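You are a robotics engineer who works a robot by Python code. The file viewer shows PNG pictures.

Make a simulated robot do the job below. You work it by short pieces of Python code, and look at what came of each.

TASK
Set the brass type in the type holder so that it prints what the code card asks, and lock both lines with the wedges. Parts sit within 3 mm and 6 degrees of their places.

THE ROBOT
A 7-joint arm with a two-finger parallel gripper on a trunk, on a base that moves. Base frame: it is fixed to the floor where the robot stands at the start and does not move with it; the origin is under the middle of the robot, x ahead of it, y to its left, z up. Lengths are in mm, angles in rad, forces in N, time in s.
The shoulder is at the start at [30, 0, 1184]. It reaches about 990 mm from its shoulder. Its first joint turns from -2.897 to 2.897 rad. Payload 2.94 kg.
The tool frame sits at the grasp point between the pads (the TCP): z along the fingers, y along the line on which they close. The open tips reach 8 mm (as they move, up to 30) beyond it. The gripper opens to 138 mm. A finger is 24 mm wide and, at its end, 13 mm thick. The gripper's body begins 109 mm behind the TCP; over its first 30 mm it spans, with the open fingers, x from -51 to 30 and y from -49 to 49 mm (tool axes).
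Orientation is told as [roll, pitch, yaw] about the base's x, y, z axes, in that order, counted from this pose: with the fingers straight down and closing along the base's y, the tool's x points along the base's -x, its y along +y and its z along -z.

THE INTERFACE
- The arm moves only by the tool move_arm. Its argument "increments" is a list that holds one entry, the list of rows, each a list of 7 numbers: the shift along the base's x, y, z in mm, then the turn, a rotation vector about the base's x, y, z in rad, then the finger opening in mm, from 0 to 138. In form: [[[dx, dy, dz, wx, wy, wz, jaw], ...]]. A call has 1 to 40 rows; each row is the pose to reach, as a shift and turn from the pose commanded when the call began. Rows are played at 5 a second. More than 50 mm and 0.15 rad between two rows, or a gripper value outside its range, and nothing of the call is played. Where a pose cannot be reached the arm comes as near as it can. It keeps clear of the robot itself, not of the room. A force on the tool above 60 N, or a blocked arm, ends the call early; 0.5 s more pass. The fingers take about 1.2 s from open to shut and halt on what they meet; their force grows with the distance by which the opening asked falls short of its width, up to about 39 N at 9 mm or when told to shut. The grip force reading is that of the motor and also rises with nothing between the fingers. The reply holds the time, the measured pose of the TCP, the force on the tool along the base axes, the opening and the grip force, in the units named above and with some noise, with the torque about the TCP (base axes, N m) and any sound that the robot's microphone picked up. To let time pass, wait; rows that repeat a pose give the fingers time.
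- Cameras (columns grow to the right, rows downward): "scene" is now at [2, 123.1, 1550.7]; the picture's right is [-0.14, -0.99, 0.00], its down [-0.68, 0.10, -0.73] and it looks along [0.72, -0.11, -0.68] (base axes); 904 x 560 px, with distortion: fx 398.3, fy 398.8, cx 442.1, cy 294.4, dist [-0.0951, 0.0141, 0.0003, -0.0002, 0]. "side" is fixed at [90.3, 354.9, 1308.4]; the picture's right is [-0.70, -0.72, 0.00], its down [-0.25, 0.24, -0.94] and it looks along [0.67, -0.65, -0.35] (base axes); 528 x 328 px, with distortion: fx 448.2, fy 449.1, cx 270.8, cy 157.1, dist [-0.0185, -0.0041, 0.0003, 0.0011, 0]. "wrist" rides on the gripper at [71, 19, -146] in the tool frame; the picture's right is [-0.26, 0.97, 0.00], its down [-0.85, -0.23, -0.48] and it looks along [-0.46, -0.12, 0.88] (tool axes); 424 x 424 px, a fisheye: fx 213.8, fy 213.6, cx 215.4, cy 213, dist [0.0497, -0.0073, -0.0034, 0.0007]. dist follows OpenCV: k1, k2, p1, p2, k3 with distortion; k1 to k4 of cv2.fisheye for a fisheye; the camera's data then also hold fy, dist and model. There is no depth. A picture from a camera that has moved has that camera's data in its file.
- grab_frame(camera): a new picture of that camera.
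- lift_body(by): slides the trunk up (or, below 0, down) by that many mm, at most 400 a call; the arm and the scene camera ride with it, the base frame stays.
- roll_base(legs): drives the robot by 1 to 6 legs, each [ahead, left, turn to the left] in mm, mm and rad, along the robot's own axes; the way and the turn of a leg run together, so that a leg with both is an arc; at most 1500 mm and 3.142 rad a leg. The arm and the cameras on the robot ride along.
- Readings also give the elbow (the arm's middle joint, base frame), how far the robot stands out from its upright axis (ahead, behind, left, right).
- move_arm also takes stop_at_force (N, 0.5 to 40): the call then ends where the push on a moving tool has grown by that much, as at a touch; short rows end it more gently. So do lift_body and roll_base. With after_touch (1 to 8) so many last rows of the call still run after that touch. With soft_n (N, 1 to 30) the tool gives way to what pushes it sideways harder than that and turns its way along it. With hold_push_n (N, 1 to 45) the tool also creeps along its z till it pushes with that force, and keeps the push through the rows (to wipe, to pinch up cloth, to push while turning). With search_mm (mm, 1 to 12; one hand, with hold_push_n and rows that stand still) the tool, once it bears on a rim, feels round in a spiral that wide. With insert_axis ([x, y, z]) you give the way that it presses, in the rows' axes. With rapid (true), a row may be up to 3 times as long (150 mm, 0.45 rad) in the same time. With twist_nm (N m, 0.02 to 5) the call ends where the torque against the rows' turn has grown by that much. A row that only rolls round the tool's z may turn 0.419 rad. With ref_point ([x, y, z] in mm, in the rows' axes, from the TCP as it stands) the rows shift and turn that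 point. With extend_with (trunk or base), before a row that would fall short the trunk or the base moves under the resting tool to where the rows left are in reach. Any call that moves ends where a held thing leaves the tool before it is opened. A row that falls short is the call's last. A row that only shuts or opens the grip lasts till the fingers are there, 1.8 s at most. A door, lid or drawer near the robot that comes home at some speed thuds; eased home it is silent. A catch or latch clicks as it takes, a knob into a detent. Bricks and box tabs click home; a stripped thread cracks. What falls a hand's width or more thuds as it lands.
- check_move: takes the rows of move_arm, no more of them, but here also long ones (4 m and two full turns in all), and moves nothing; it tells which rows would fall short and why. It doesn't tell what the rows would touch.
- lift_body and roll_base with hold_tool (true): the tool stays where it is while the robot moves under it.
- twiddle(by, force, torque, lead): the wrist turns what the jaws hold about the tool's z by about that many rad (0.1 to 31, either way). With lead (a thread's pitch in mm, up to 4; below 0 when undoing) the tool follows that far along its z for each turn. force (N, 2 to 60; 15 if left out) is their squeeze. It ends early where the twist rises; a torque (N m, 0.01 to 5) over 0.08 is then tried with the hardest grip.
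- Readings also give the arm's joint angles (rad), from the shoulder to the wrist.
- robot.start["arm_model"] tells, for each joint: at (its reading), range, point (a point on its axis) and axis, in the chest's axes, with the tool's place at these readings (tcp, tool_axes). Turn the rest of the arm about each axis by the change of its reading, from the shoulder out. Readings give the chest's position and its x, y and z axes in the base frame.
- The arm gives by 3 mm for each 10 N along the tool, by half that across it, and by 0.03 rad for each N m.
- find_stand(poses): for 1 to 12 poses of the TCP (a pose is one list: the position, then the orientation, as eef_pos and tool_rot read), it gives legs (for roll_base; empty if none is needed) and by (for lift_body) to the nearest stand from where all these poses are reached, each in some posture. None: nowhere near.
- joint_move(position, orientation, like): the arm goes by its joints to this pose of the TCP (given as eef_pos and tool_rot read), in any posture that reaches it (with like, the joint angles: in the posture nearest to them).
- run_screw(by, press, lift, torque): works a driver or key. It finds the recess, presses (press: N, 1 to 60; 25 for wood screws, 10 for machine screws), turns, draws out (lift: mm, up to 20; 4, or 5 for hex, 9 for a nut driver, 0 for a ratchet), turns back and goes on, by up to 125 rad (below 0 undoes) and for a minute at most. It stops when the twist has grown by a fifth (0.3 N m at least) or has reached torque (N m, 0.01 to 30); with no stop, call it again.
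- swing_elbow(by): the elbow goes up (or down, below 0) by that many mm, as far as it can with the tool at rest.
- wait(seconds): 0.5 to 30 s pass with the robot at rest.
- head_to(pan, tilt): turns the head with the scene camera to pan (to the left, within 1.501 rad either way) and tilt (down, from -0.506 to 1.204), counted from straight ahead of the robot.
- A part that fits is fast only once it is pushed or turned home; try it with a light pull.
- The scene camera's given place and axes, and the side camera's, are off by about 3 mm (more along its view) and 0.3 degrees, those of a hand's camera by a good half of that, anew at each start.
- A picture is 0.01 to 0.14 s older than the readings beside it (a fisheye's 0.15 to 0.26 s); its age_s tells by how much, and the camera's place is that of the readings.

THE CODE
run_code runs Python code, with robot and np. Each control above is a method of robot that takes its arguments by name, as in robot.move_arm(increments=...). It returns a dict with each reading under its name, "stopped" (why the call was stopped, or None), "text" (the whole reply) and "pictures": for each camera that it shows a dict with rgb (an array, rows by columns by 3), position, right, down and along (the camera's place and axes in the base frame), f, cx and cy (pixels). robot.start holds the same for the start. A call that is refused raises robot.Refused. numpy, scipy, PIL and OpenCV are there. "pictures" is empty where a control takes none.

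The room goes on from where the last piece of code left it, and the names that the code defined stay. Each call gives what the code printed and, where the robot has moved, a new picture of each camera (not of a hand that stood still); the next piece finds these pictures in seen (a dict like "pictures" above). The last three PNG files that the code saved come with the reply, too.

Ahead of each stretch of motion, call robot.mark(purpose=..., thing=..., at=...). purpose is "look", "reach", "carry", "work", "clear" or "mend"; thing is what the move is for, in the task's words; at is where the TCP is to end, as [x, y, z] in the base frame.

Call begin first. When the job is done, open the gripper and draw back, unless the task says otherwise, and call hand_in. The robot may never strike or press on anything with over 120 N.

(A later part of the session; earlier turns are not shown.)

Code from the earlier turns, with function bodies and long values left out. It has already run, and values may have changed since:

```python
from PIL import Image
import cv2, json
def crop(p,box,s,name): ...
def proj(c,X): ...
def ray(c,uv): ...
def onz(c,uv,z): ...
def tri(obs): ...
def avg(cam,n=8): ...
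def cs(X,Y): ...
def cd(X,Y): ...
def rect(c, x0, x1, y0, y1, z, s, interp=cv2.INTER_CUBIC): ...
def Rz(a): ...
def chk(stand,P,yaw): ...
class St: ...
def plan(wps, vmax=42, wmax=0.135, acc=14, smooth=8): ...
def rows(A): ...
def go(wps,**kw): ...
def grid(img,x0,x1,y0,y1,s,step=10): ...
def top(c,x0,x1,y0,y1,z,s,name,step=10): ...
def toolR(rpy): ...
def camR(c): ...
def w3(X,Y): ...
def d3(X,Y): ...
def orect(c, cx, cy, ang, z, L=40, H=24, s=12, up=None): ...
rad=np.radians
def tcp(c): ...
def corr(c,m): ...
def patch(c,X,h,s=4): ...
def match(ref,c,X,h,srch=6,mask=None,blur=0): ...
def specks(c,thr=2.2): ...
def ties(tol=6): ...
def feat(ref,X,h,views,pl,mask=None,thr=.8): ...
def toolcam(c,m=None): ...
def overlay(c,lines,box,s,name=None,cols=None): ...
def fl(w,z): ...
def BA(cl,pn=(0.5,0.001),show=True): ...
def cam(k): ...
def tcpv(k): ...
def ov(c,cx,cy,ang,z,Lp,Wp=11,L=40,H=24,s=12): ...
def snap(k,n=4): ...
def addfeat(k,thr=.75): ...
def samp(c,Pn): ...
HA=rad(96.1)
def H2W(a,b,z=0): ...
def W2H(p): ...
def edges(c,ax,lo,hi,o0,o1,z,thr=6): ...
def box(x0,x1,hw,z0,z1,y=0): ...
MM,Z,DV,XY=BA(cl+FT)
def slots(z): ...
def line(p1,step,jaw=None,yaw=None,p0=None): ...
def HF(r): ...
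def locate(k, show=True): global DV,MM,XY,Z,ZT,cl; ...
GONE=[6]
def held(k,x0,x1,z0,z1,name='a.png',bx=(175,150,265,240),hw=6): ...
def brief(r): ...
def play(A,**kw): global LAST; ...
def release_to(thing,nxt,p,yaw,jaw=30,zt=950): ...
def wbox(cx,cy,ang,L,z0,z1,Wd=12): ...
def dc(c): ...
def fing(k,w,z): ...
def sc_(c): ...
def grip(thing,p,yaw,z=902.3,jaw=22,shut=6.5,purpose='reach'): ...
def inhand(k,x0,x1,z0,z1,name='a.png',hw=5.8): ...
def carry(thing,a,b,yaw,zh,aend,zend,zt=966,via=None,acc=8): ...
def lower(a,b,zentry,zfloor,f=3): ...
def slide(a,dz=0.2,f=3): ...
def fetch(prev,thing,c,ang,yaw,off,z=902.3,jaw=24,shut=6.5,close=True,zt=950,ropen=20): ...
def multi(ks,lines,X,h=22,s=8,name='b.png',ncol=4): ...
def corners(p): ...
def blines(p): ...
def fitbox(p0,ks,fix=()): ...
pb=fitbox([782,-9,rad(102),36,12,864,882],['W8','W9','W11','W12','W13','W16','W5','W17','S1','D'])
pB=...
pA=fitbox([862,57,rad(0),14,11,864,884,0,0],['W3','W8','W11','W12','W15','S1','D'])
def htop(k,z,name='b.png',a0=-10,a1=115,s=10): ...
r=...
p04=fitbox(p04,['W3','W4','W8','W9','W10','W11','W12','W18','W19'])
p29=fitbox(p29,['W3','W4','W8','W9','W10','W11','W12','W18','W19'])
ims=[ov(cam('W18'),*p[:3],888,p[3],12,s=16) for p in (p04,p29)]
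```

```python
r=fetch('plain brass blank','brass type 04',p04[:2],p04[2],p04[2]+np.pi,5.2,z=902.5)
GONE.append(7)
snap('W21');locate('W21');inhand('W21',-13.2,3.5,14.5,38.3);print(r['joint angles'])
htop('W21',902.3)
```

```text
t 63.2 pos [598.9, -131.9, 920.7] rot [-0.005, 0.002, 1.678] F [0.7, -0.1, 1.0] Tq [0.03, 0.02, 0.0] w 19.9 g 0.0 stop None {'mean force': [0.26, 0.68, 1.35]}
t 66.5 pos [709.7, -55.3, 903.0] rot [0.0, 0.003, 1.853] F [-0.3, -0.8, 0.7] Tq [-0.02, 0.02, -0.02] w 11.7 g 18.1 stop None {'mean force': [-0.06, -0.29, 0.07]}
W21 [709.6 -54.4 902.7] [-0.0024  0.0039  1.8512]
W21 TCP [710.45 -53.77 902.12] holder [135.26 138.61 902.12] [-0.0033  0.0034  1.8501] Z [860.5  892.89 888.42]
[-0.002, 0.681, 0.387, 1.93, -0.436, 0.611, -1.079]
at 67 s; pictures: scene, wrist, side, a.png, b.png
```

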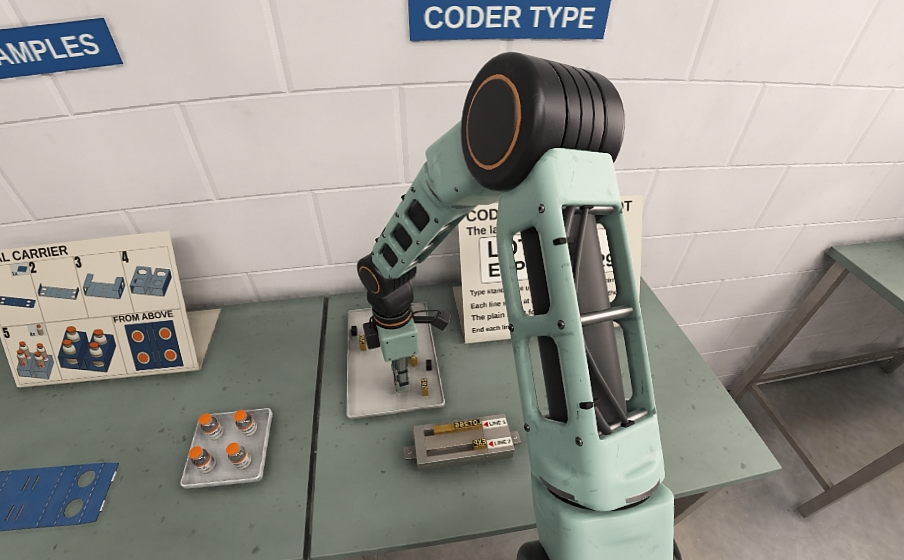

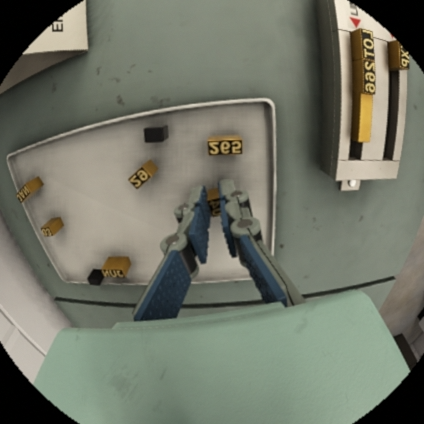

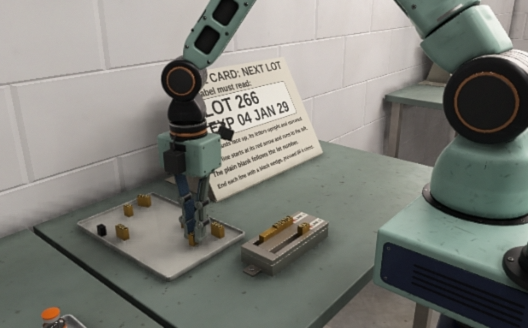

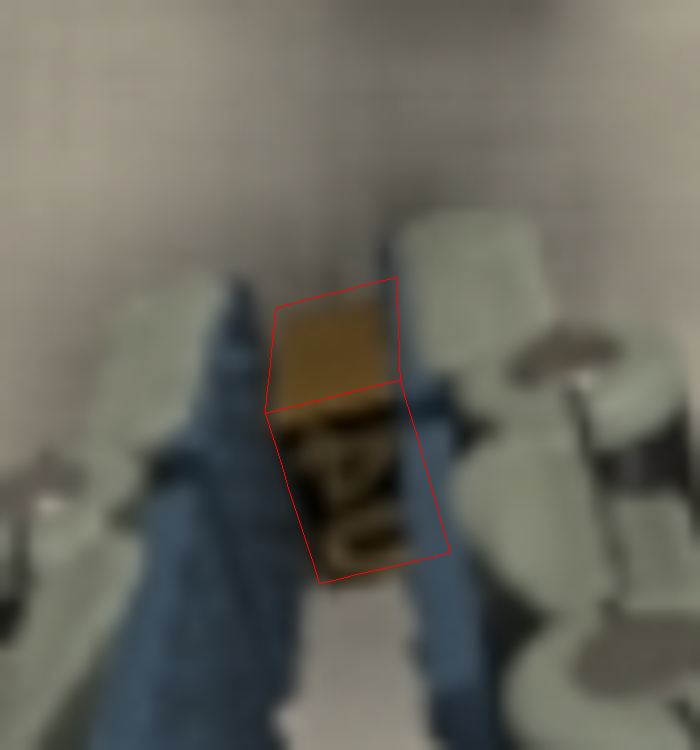

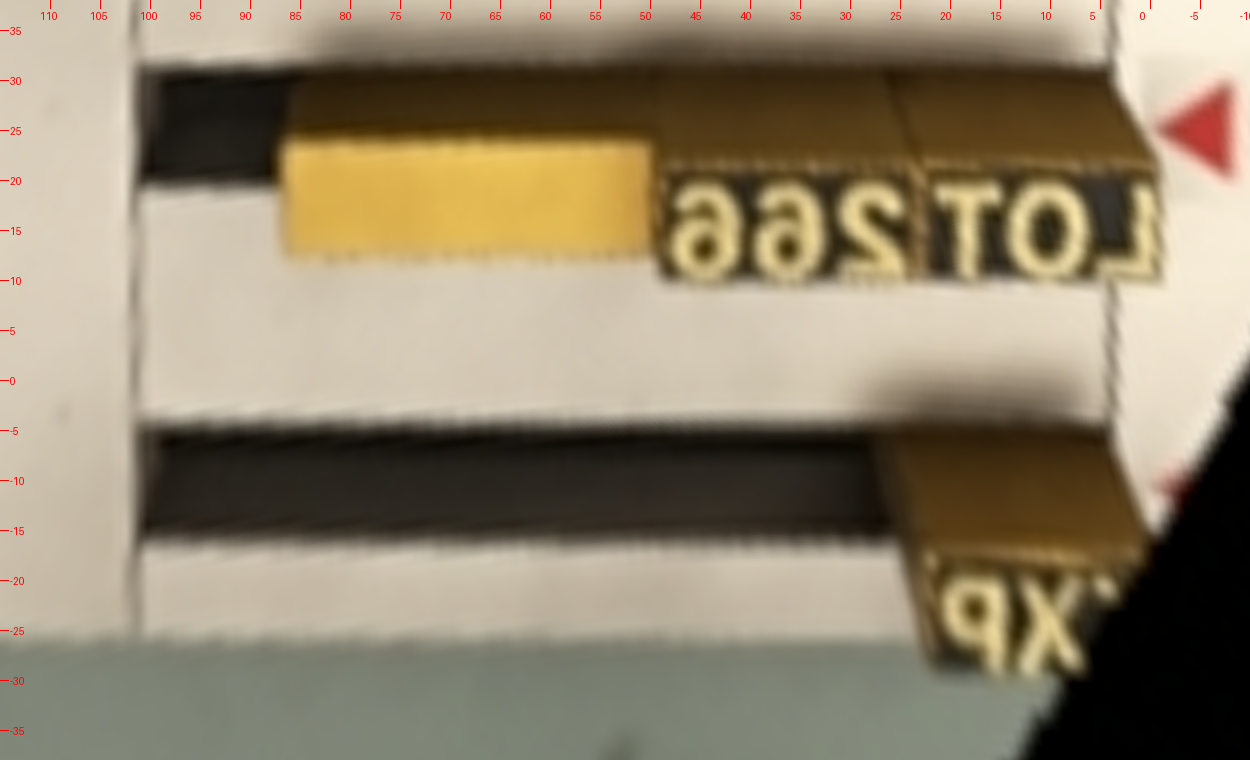

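```python
HY=HA-np.pi
r=carry('brass type 04 to line 2, after EXP',41,-18.7,HY,936,37.8,920.5)
snap('W22');locate('W22');held('W22',-14.2,2.5,14,37.8);htop('W22',906.3)
c=cam('W22')
for a in (60,85): print(a,edges(c,'b',-40,40,a,a+15,Z[1],15))
for b in (-23,-8,15): print(b,edges(c,'a',80,130,b,b+7,Z[1],10))
```

```text
t 73.2 pos [563.3, -164.8, 934.7] rot [-0.009, 0.004, -1.466] F [0.8, -0.1, -1.4] Tq [0.03, -0.03, 0.03] w 11.7 g 17.6 stop None {}
[-0.41, 0.279, -0.271, 2.503, 0.209, 0.384, 1.522]
W22 [ 563.7 -165.2  935.1] [-0.0089  0.003  -1.4663]
W22 TCP [ 563.42 -164.31  936.73] holder [ 40.98 -19.34 936.73] [-0.0085  0.0029 -1.4669] Z [860.49 892.9  888.46]
60 [(-35.7, 51), (-25.6, -68), (-12.5, 25), (11.6, -19), (13.3, 31), (35.8, -38)]
85 [(-35.8, 43), (-25.8, -59), (-12.4, 26), (12.4, -39), (25.1, 42), (35.8, -40)]
-23 [(103.6, 36), (121.4, -49)]
-8 [(102.8, -15), (104.1, 23), (121.2, -28), (127.7, 15)]
15 [(84.7, -26), (103.6, 57), (121.7, -41)]
at 73 s; pictures: scene, wrist, side, a.png, b.png
```

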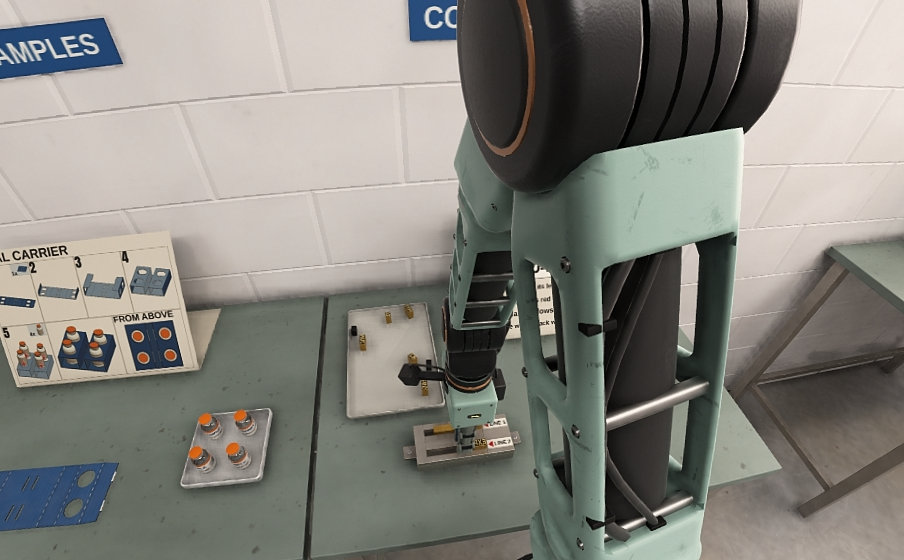

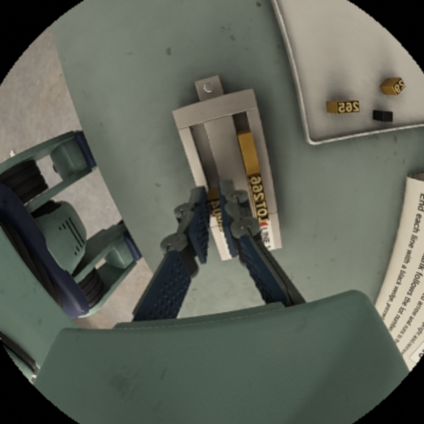

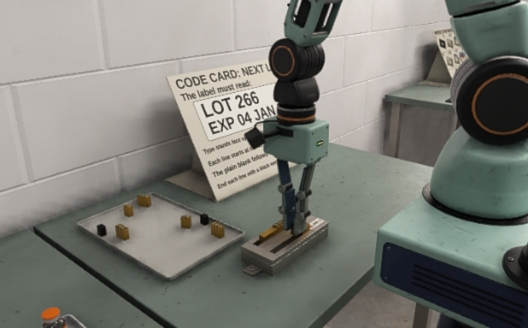

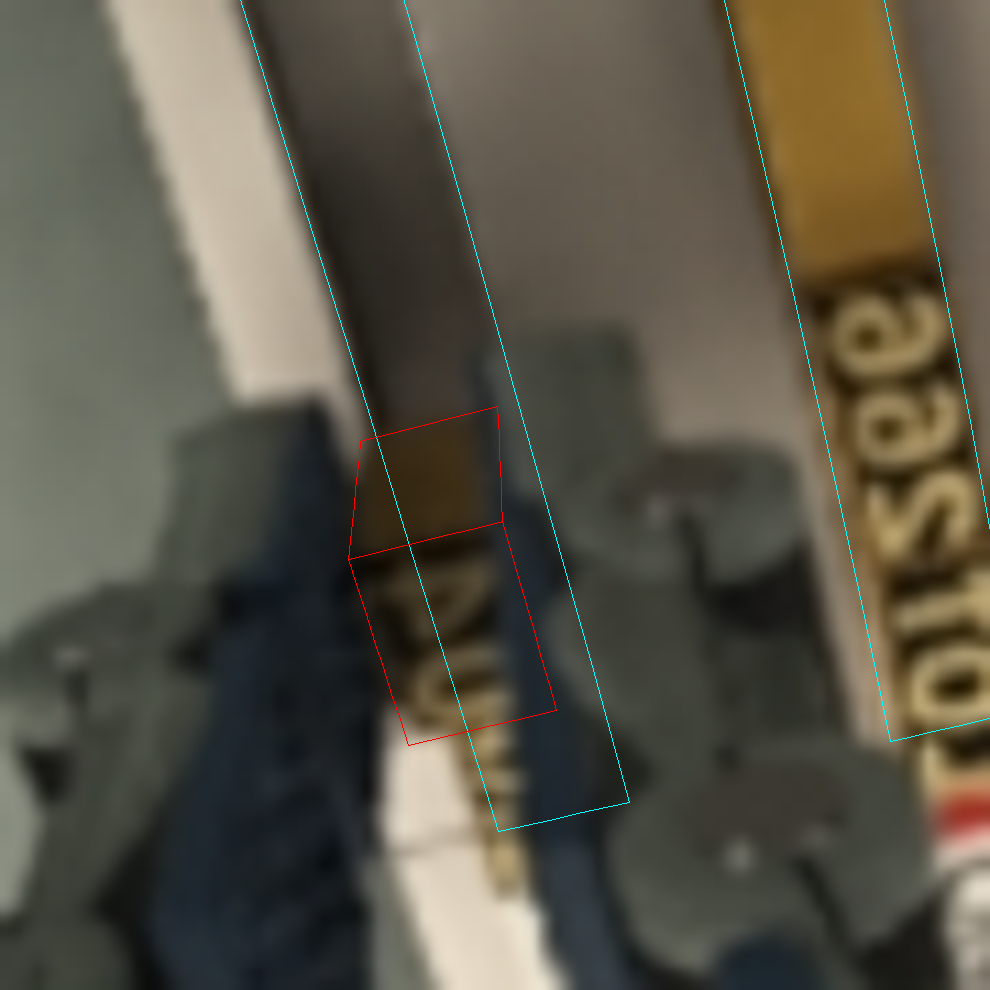

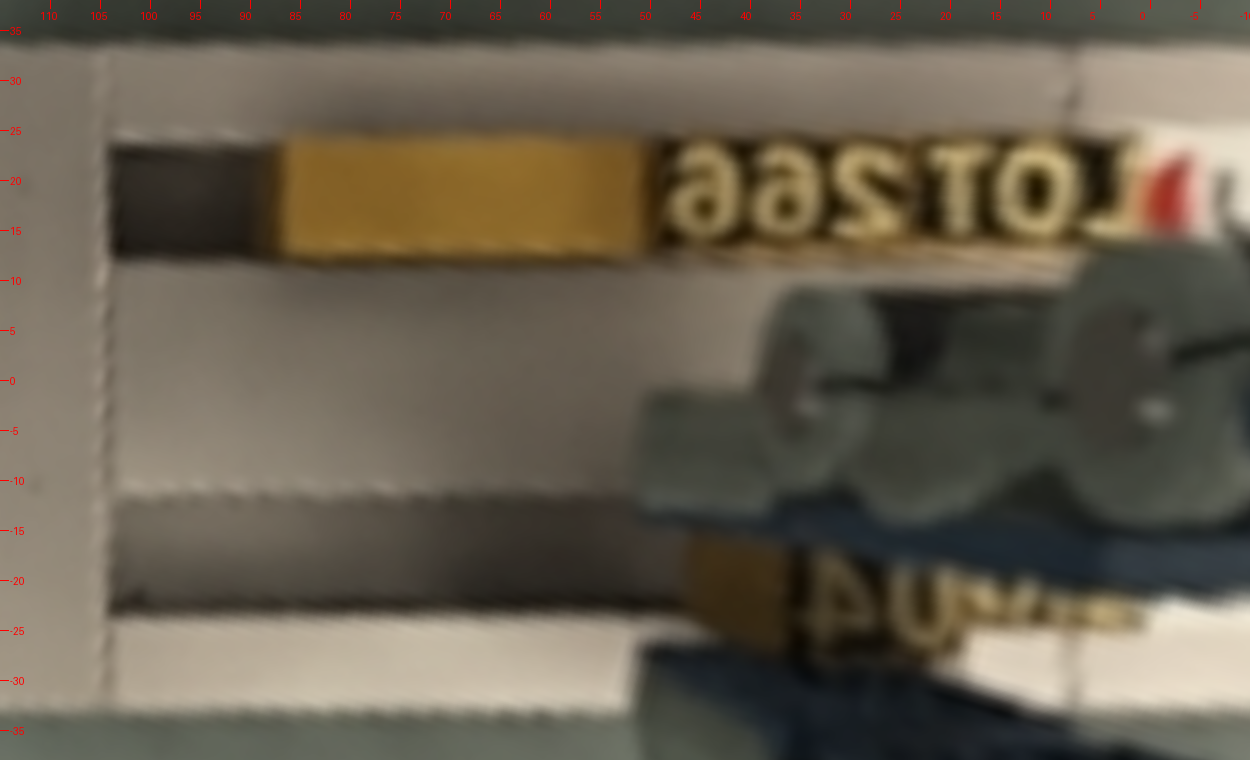

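```python
r=lower(40.3,-18.2,933.3,920.5)
if r['eef_pos'][2]<922.8: r=slide(35.8,dz=.3)
snap('W23');locate('W23');held('W23',-14.2,2.5,14,37.8)
def tip(k,x,z):
    p,_,Rt=tcpv(k);h=W2H(p+Rt@[x,0.1,z]);print('tip',h.round(2));return h
tip('W23',-14.2,37.8);tip('W23',2.5,37.8)
ims=[ov(cam(k),917.0,-62.8,rad(209.2),888,26.3,12,s=12) for k in ('W15','W12','W9')]
Image.fromarray(np.hstack(ims)).save('c.png')
```

```text
t 75.9 pos [564.5, -165.6, 920.9] rot [-0.007, 0.004, -1.466] F [-0.1, -0.6, -0.1] Tq [0.02, -0.05, -0.03] w 11.7 g 17.9 stop stopped in row 11: the force on the tool changed by as much as was asked; the commanded pose now lies on the row's line, as far along as the tool got {}
  holder a,b,z [ 39.6 -18.4 920.9] F a,b,z [-0.6 -0.2 -0.1]
t 77.4 pos [565.1, -169.3, 921.3] rot [-0.007, 0.006, -1.464] F [0.5, 2.1, -0.1] Tq [0.1, 0.0, 0.02] w 11.7 g 18.0 stop None {}
  holder a,b,z [ 35.8 -18.2 921.3] F a,b,z [ 2.   0.7 -0.1]
W23 [ 564.3 -169.3  921.4] [-0.0073  0.0028 -1.4636]
W23 TCP [ 564.37 -168.53  920.19] holder [ 36.68 -18.84 920.19] [-0.0081  0.0034 -1.4646] Z [860.66 893.09 888.66]
tip [ 22.61 -19.04 882.34]
tip [ 39.31 -19.04 882.4 ]
at 77 s; pictures: scene, wrist, side, a.png, c.png
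```

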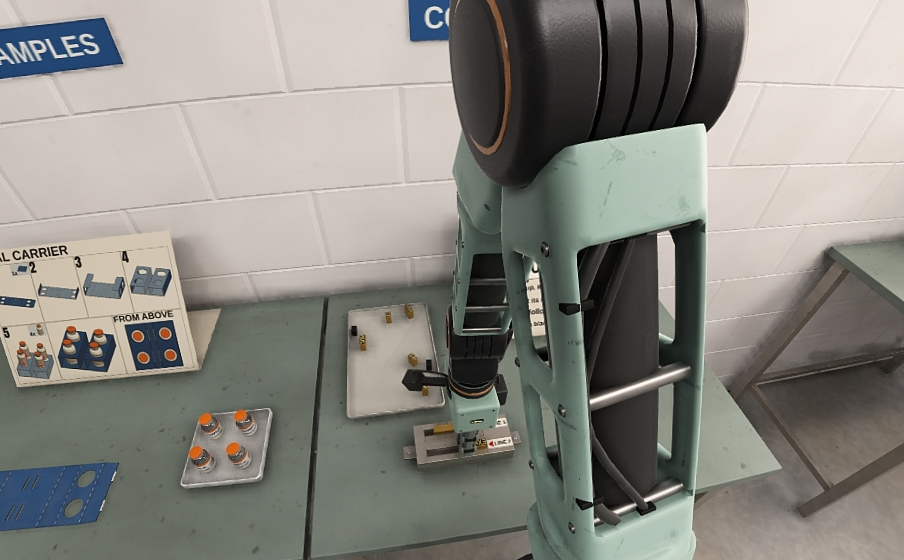

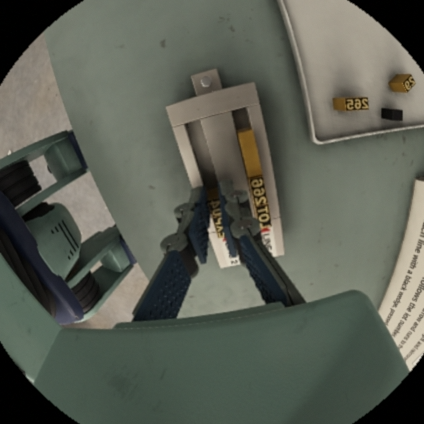

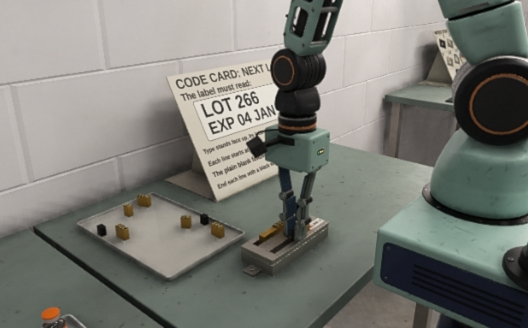

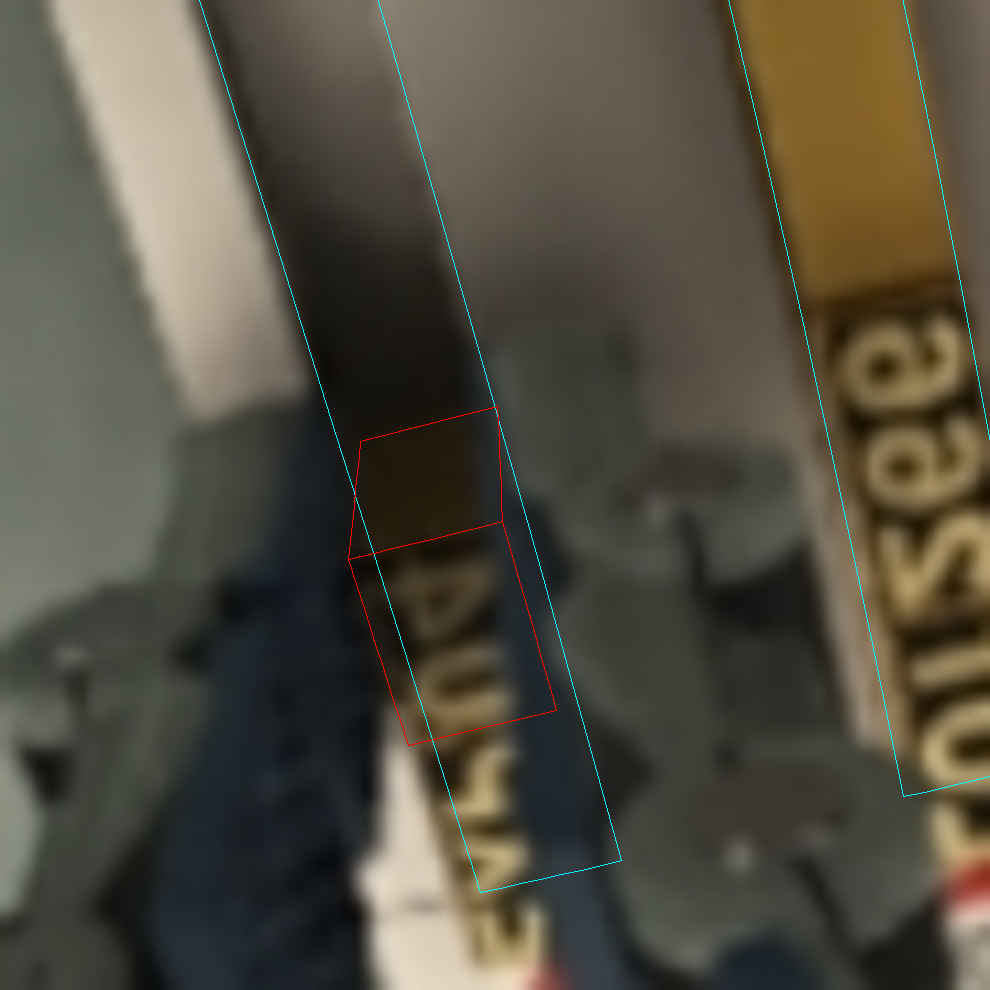

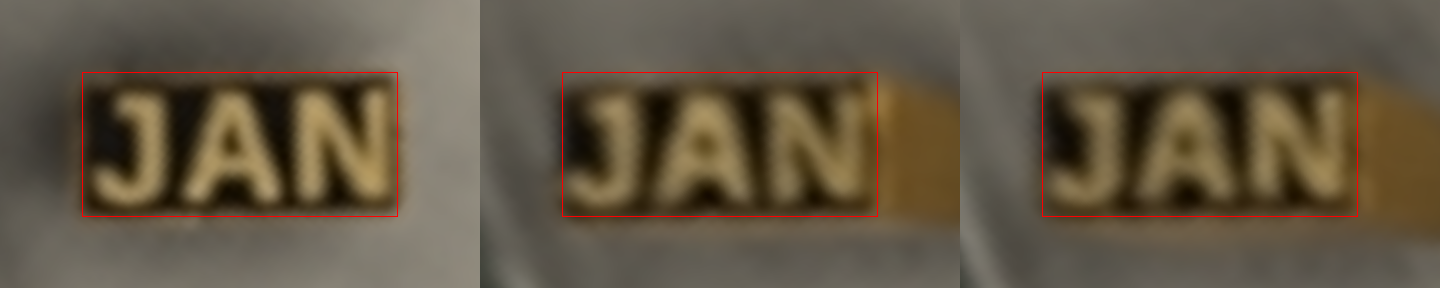

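```python
r=fetch('brass type 04','brass type JAN',[917.1,-63.0],rad(209.2),rad(29.2),1.6,z=902.7)
snap('W24');locate('W24');inhand('W24',-14.7,11.6,14.5,38.3);print(r['joint angles'])
```

```text
t 78.0 pos [564.1, -172.2, 921.2] rot [-0.007, 0.006, -1.464] F [-0.9, -1.3, 2.0] Tq [-0.07, -0.01, 0.02] w 20.1 g 0.1 stop None {'mean force': [-0.66, 0.96, 1.17]}
t 83.6 pos [914.9, -64.5, 902.4] rot [-0.004, 0.002, 0.511] F [0.3, -0.1, 0.1] Tq [0.05, 0.0, 0.01] w 12.2 g 19.0 stop None {'mean force': [0.02, 0.04, 0.1]}
W24 [915.6 -64.5 901.9] [-0.0054  0.0007  0.5073]
W24 TCP [915.27 -63.95 901.51] holder [103.37 341.18 901.51] [-0.005   0.001   0.5078] Z [860.72 893.14 888.72]
[-0.096, 1.082, 0.161, 1.037, -0.171, 1.037, -0.15]
at 84 s; pictures: scene, wrist, side, a.png
```

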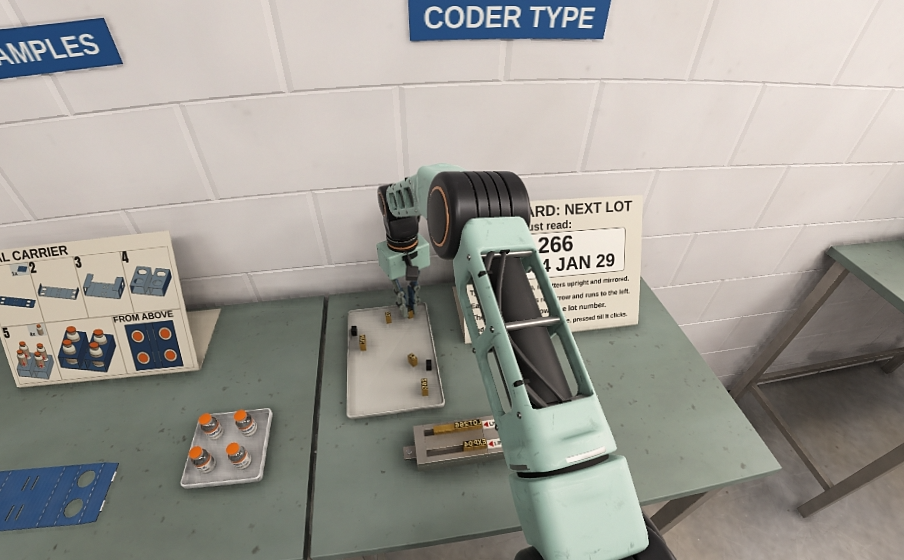

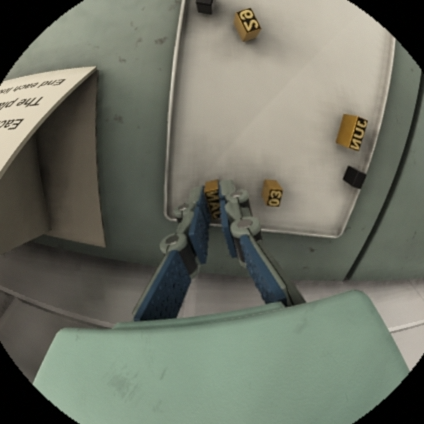

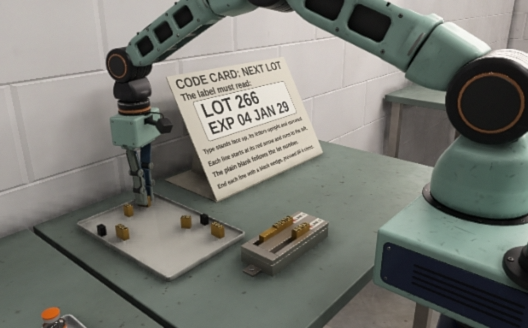

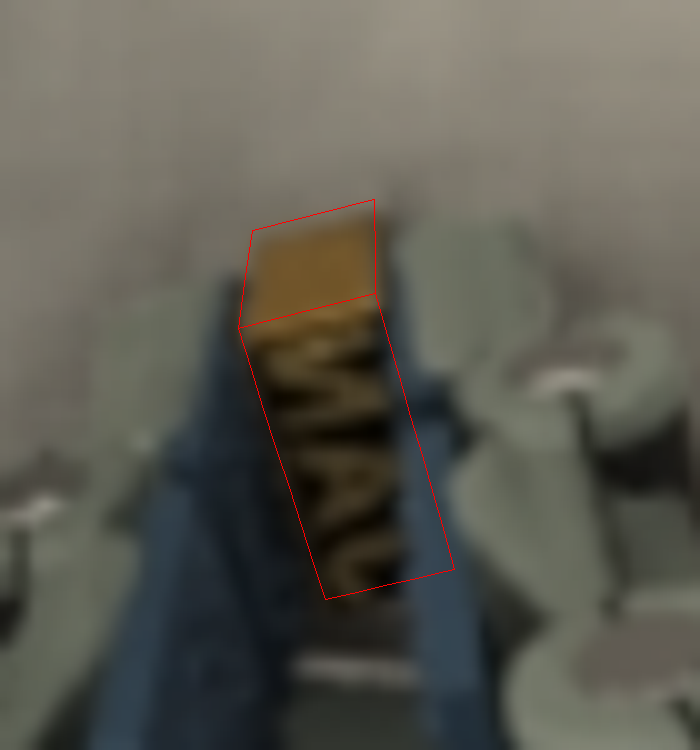

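```python
Sx=avg('scene',4);htop(sc_(Sx),906.5,'c.png',s=7)
r=carry('brass type JAN to line 2, after 04',59,-18.2,HY,935,55.3,920)
snap('W25');locate('W25');held('W25',-15.5,10.8,13.2,37);tip('W25',-15.5,37);tip('W25',10.8,37)
c=cam('W25')
for a in (85,): print(a,edges(c,'b',-40,40,a,a+15,Z[1],15))
for b in (-23,-8,15): print(b,edges(c,'a',80,130,b,b+7,Z[1],10))
```

```text
t 88.5 pos [561.9, -147.6, 934.5] rot [-0.008, -0.004, -1.466] F [0.1, 0.1, -0.8] Tq [0.0, -0.02, 0.01] w 12.2 g 18.0 stop None {}
[-0.48, 0.29, -0.274, 2.491, 0.204, 0.387, 1.593]
W25 [ 562.1 -147.   935.1] [-0.01   -0.0049 -1.4661]
W25 TCP [ 561.92 -146.73  934.51] holder [ 58.62 -18.96 934.51] [-0.0103 -0.0042 -1.467 ] Z [860.74 893.16 888.75]
tip [ 42.97 -19.28 897.58]
tip [ 69.27 -19.21 897.47]
85 [(-35.9, 54), (-25.9, -70), (-12.7, 28), (12.4, -39), (25.0, 46), (35.8, -42)]
-23 [(103.6, 47), (121.3, -44)]
-8 [(102.7, -10), (103.9, 16), (121.2, -32)]
15 [(83.8, -36), (103.6, 48), (121.6, -39)]
at 88 s; pictures: scene, wrist, side, c.png, a.png
```

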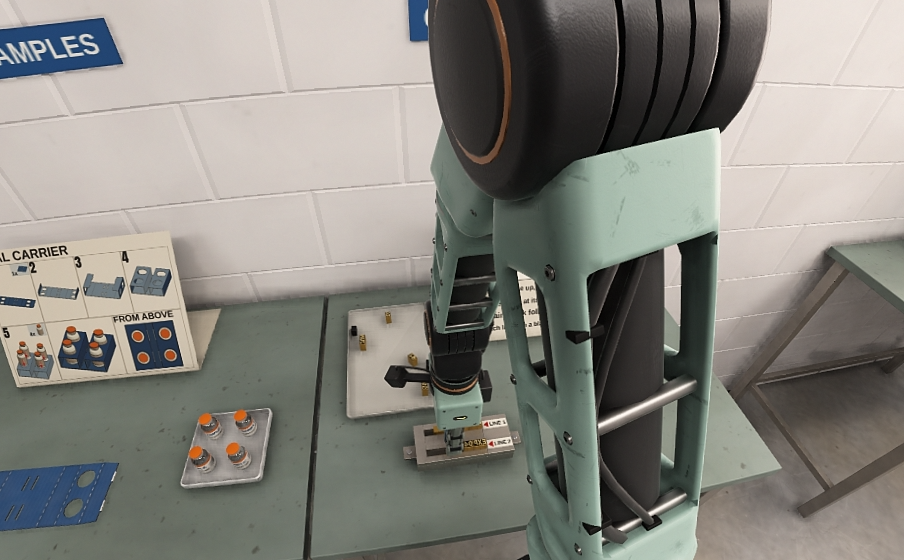

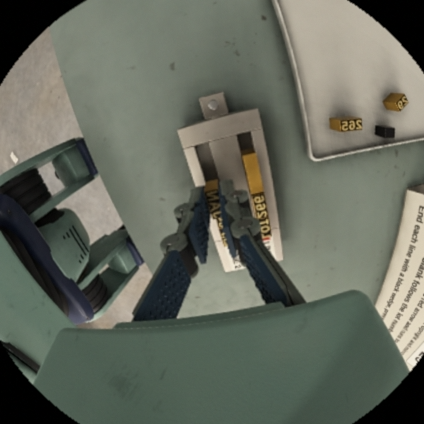

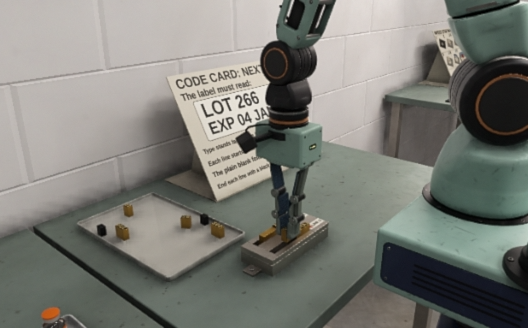

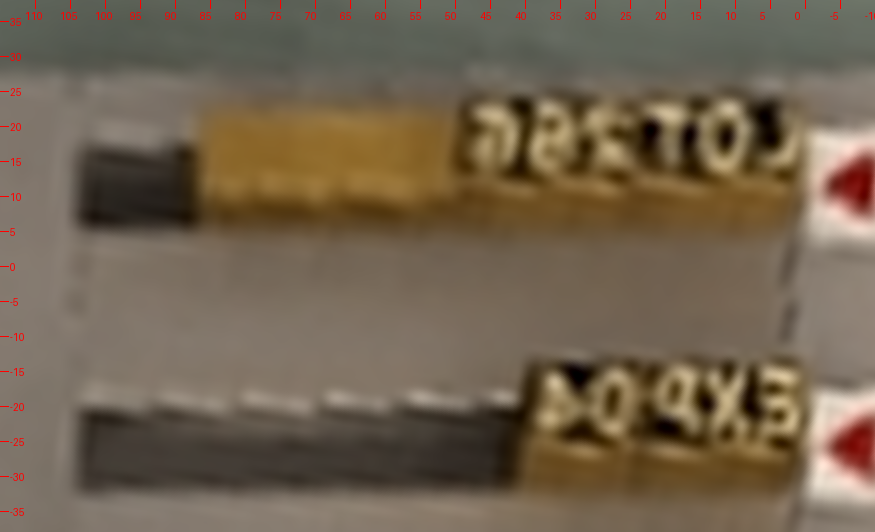

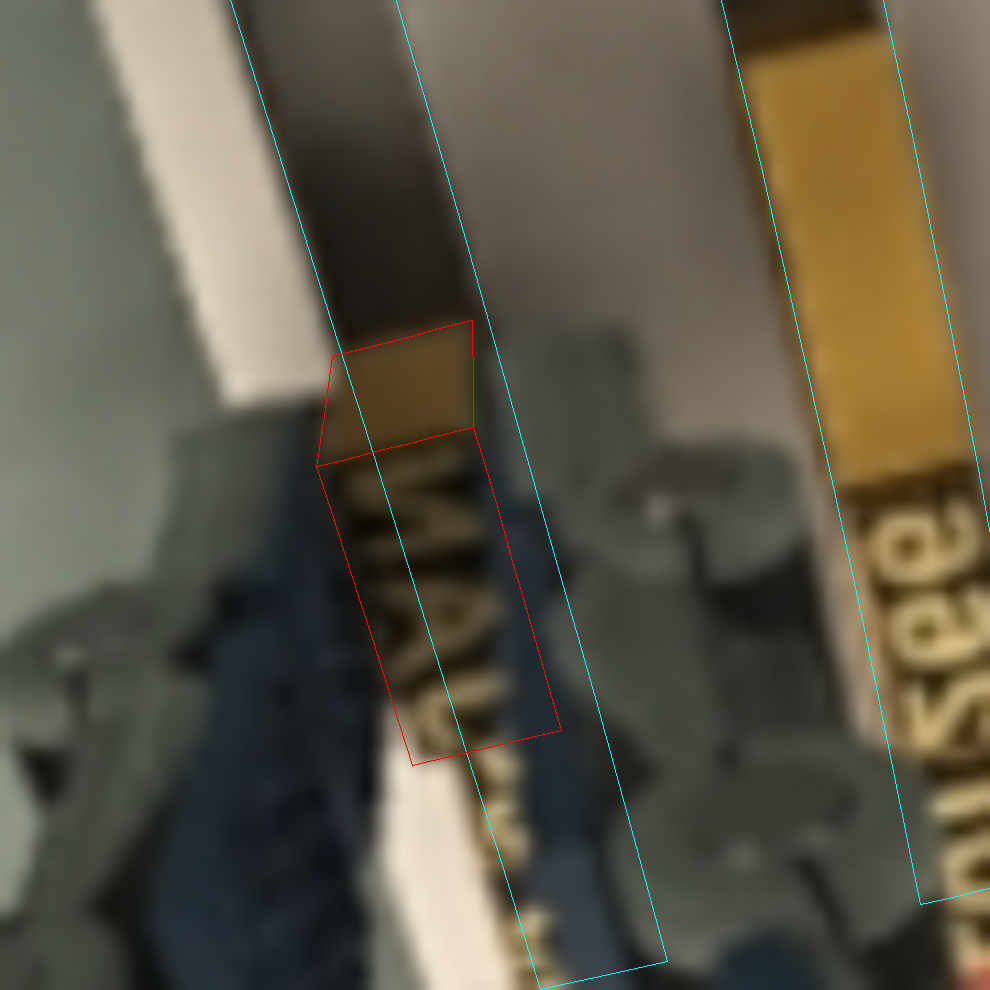

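```python
r=lower(57.8,-18.2,932.5,923.8)
if r['eef_pos'][2]<922.8: r=slide(53.8,dz=0)
snap('W26');locate('W26');held('W26',-15.5,10.8,13.2,37);tip('W26',-15.5,37);tip('W26',10.8,37)
p29=fitbox(p29,['W3','W4','W8','W9','W10','W11','W12','W18','W19','W21','W24','W25'])
pB=fitbox(pB,['W2','W3','W4','W8','W9','W10','W11','W12','W18','W21','W22','W23','W25','W26'])
pA=fitbox(pA,['W3','W8','W11','W12','W15','W18','W24'])
top(cam('W24'),800,900,10,100,870,9,'b.png')
```

```text
t 90.8 pos [562.0, -147.3, 920.0] rot [-0.006, 0.005, -1.467] F [0.0, -0.4, -0.7] Tq [-0.02, -0.01, 0.0] w 12.2 g 18.4 stop None {}
  holder a,b,z [ 58.  -18.9 920. ] F a,b,z [-0.4 -0.  -0.7]
t 92.4 pos [562.8, -150.4, 919.6] rot [-0.006, 0.005, -1.467] F [0.1, 1.4, 0.2] Tq [0.02, -0.01, 0.01] w 12.2 g 18.7 stop stopped in row 5: the force on the tool changed by as much as was asked; the commanded pose now lies on the row's line, as far along as the tool got {}
  holder a,b,z [ 54.9 -18.5 919.6] F a,b,z [1.4 0.2 0.2]
W26 [ 562.3 -149.7  919.6] [-0.0076  0.0045 -1.467 ]
W26 TCP [ 562.35 -149.42  919.97] holder [ 55.9  -18.82 919.97] [-0.0074  0.0044 -1.4665] Z [860.73 893.22 888.77]
tip [ 40.56 -19.03 882.9 ]
tip [ 66.86 -18.97 883.02]
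[772.43 -74.83 218.78  17.97  11.49 864.56 888.56] 467 0.2
[ 758.39 -108.97    0.46   14.9    11.43  864.97  884.29    0.46    1.5 ] 454 0.2
[861.97  59.97   0.93  14.95  11.   865.12 884.1    0.32   0.74] 206 0.1
at 92 s; pictures: scene, wrist, side, a.png, b.png
```

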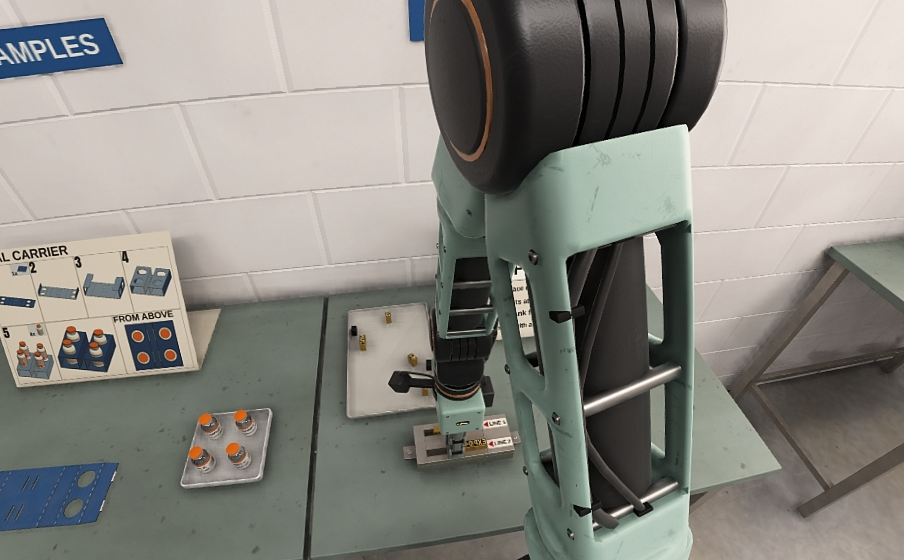

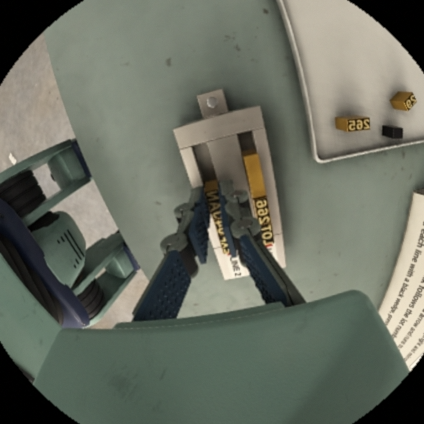

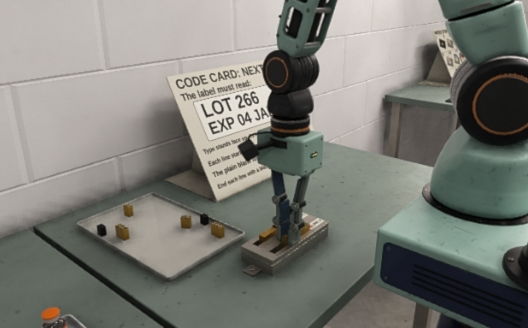

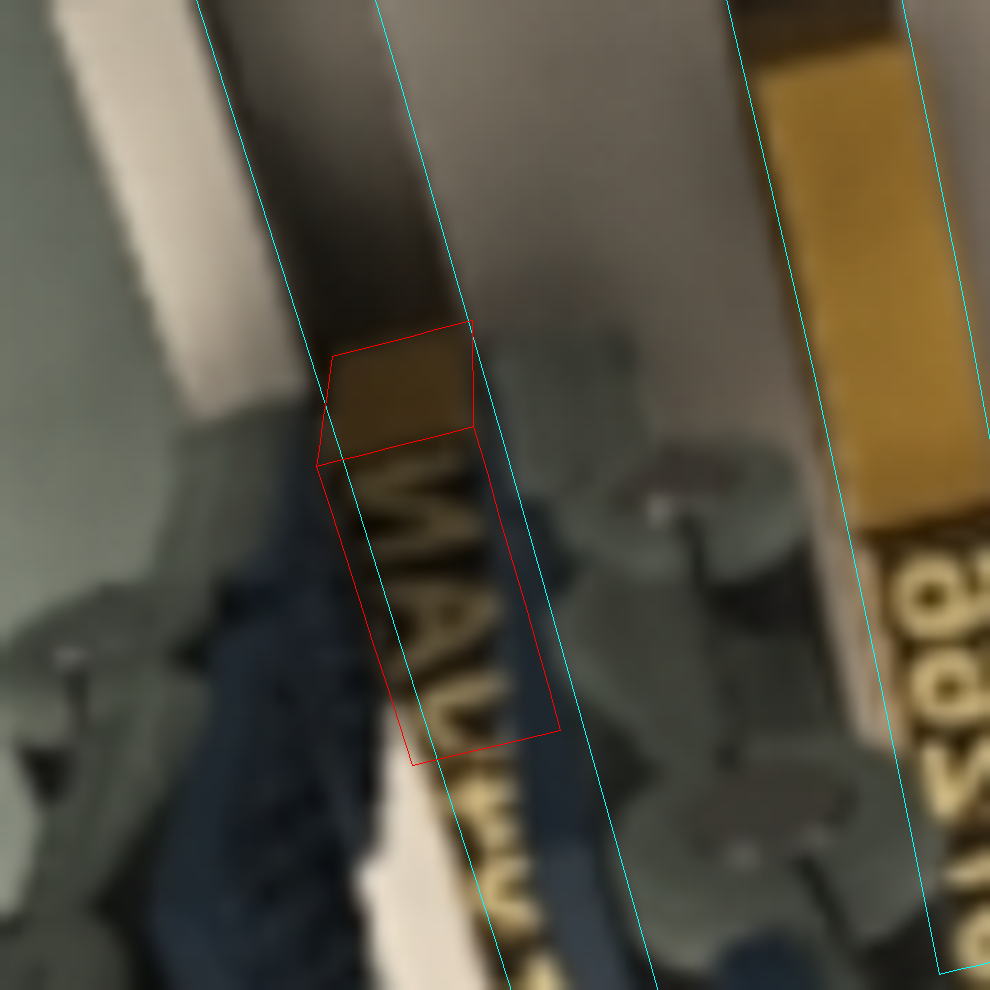

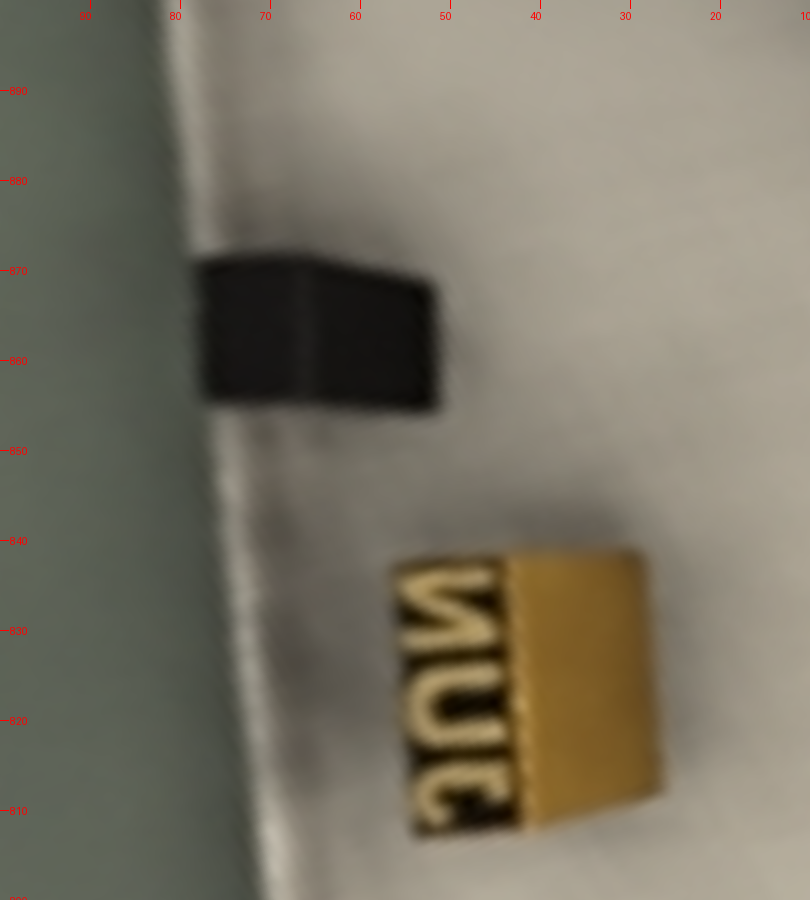

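```python
r=fetch('brass type JAN','brass type 29',[772.4,-74.7],rad(218.8),rad(38.8),4.2,z=903.2)
GONE.append(5)
snap('W27');locate('W27');inhand('W27',-13.2,4.8,14.5,38.3);print(r['joint angles'])
Sx=avg('scene',4);htop(sc_(Sx),906.5,'c.png',s=7)
```

```text
t 93.0 pos [562.6, -150.6, 920.1] rot [-0.006, 0.005, -1.467] F [-0.1, 0.3, 3.3] Tq [0.0, 0.02, 0.02] w 20.5 g 0.1 stop None {'mean force': [-0.5, 0.84, 1.24]}
t 99.1 pos [770.0, -76.9, 902.3] rot [-0.006, 0.002, 0.677] F [1.0, 0.3, -0.6] Tq [0.01, 0.03, -0.05] w 11.9 g 17.5 stop None {'mean force': [0.24, 0.19, -0.07]}
W27 [769.1 -75.7 903. ] [-0.004   0.0003  0.6774]
W27 TCP [768.57 -76.64 902.16] holder [106.35 193.97 902.16] [-0.0053  0.0006  0.6769] Z [860.74 893.22 888.78]
[-0.091, 0.737, 0.182, 1.752, -0.206, 0.672, -0.19]
at 99 s; pictures: scene, wrist, side, a.png, c.png
```

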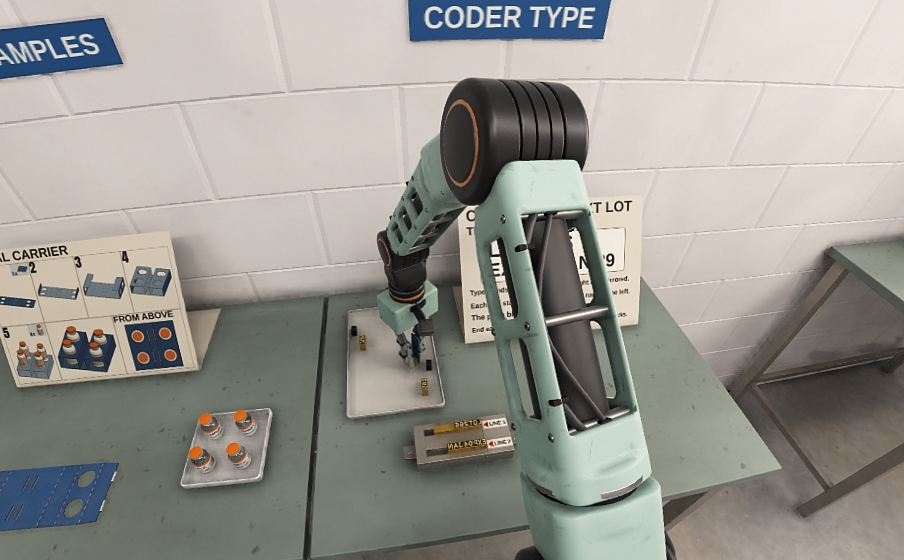

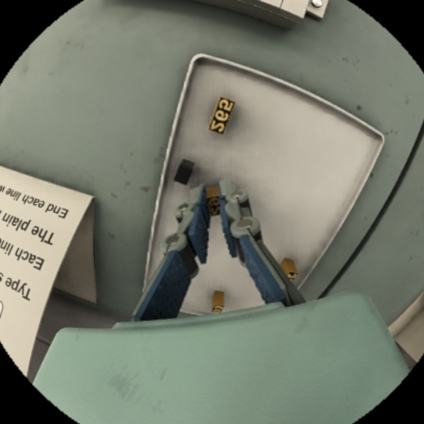

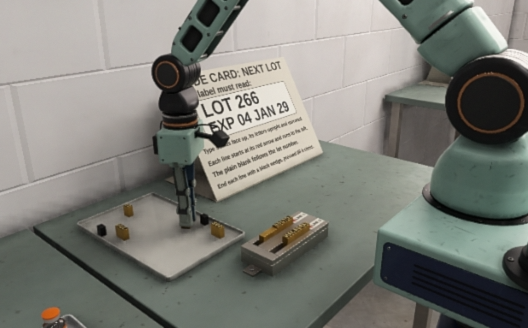

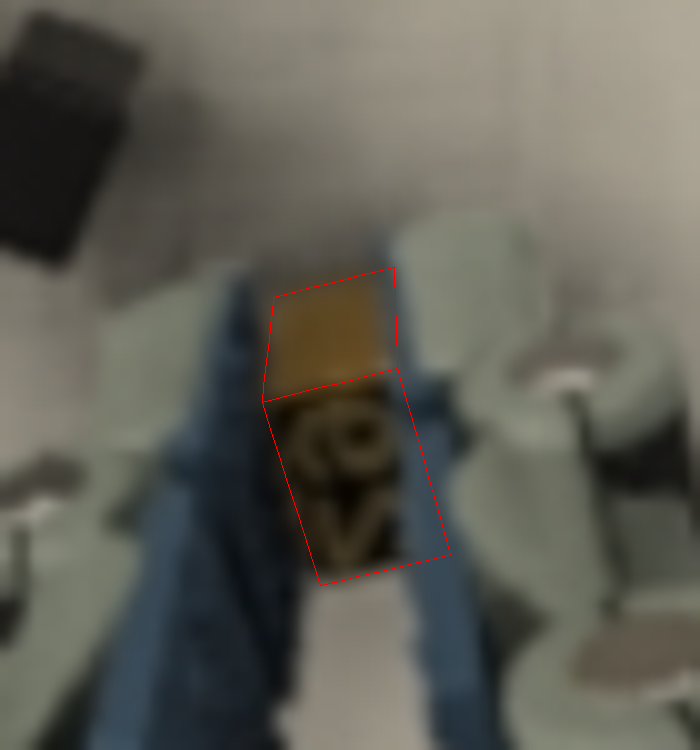

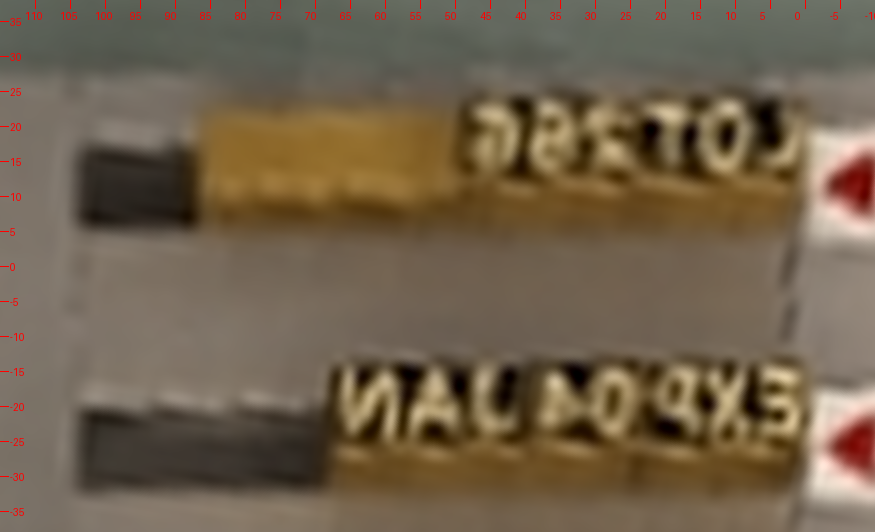

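```python
r=carry('brass type 29 to line 2, after JAN',83.5,-18.2,HY,936,80,920.5)
snap('W28');locate('W28');held('W28',-12.6,5.2,13.8,37.6);tip('W28',-12.6,37.6);tip('W28',5.2,37.6)
c=cam('W28')
for a in (90,): print(a,edges(c,'b',-40,40,a+5,a+12,Z[1],15))
for b in (-23,-8,15): print(b,edges(c,'a',80,130,b,b+7,Z[1],10))
```

```text
t 104.1 pos [559.7, -121.3, 935.4] rot [-0.004, -0.003, -1.461] F [0.1, -0.2, -0.9] Tq [0.02, 0.02, -0.01] w 11.9 g 17.7 stop None {}
[-0.553, 0.293, -0.26, 2.475, 0.19, 0.393, 1.689]
W28 [ 560.2 -121.4  935.9] [-0.0017 -0.0052 -1.4651]
W28 TCP [ 558.89 -121.8   936.31] holder [ 83.73 -19.33 936.31] [-0.0028 -0.0055 -1.464 ] Z [860.76 893.22 888.8 ]
tip [ 70.93 -19.33 898.78]
tip [ 88.73 -19.34 898.68]
90 [(-35.9, 46), (-25.6, -63), (-12.6, 34), (12.5, -42), (25.0, 54), (35.9, -43)]
-23 [(104.0, 37), (121.5, -36)]
-8 [(121.5, -26)]
15 [(82.6, -33), (103.8, 48), (122.1, -34)]
at 104 s; pictures: scene, wrist, side, a.png
```

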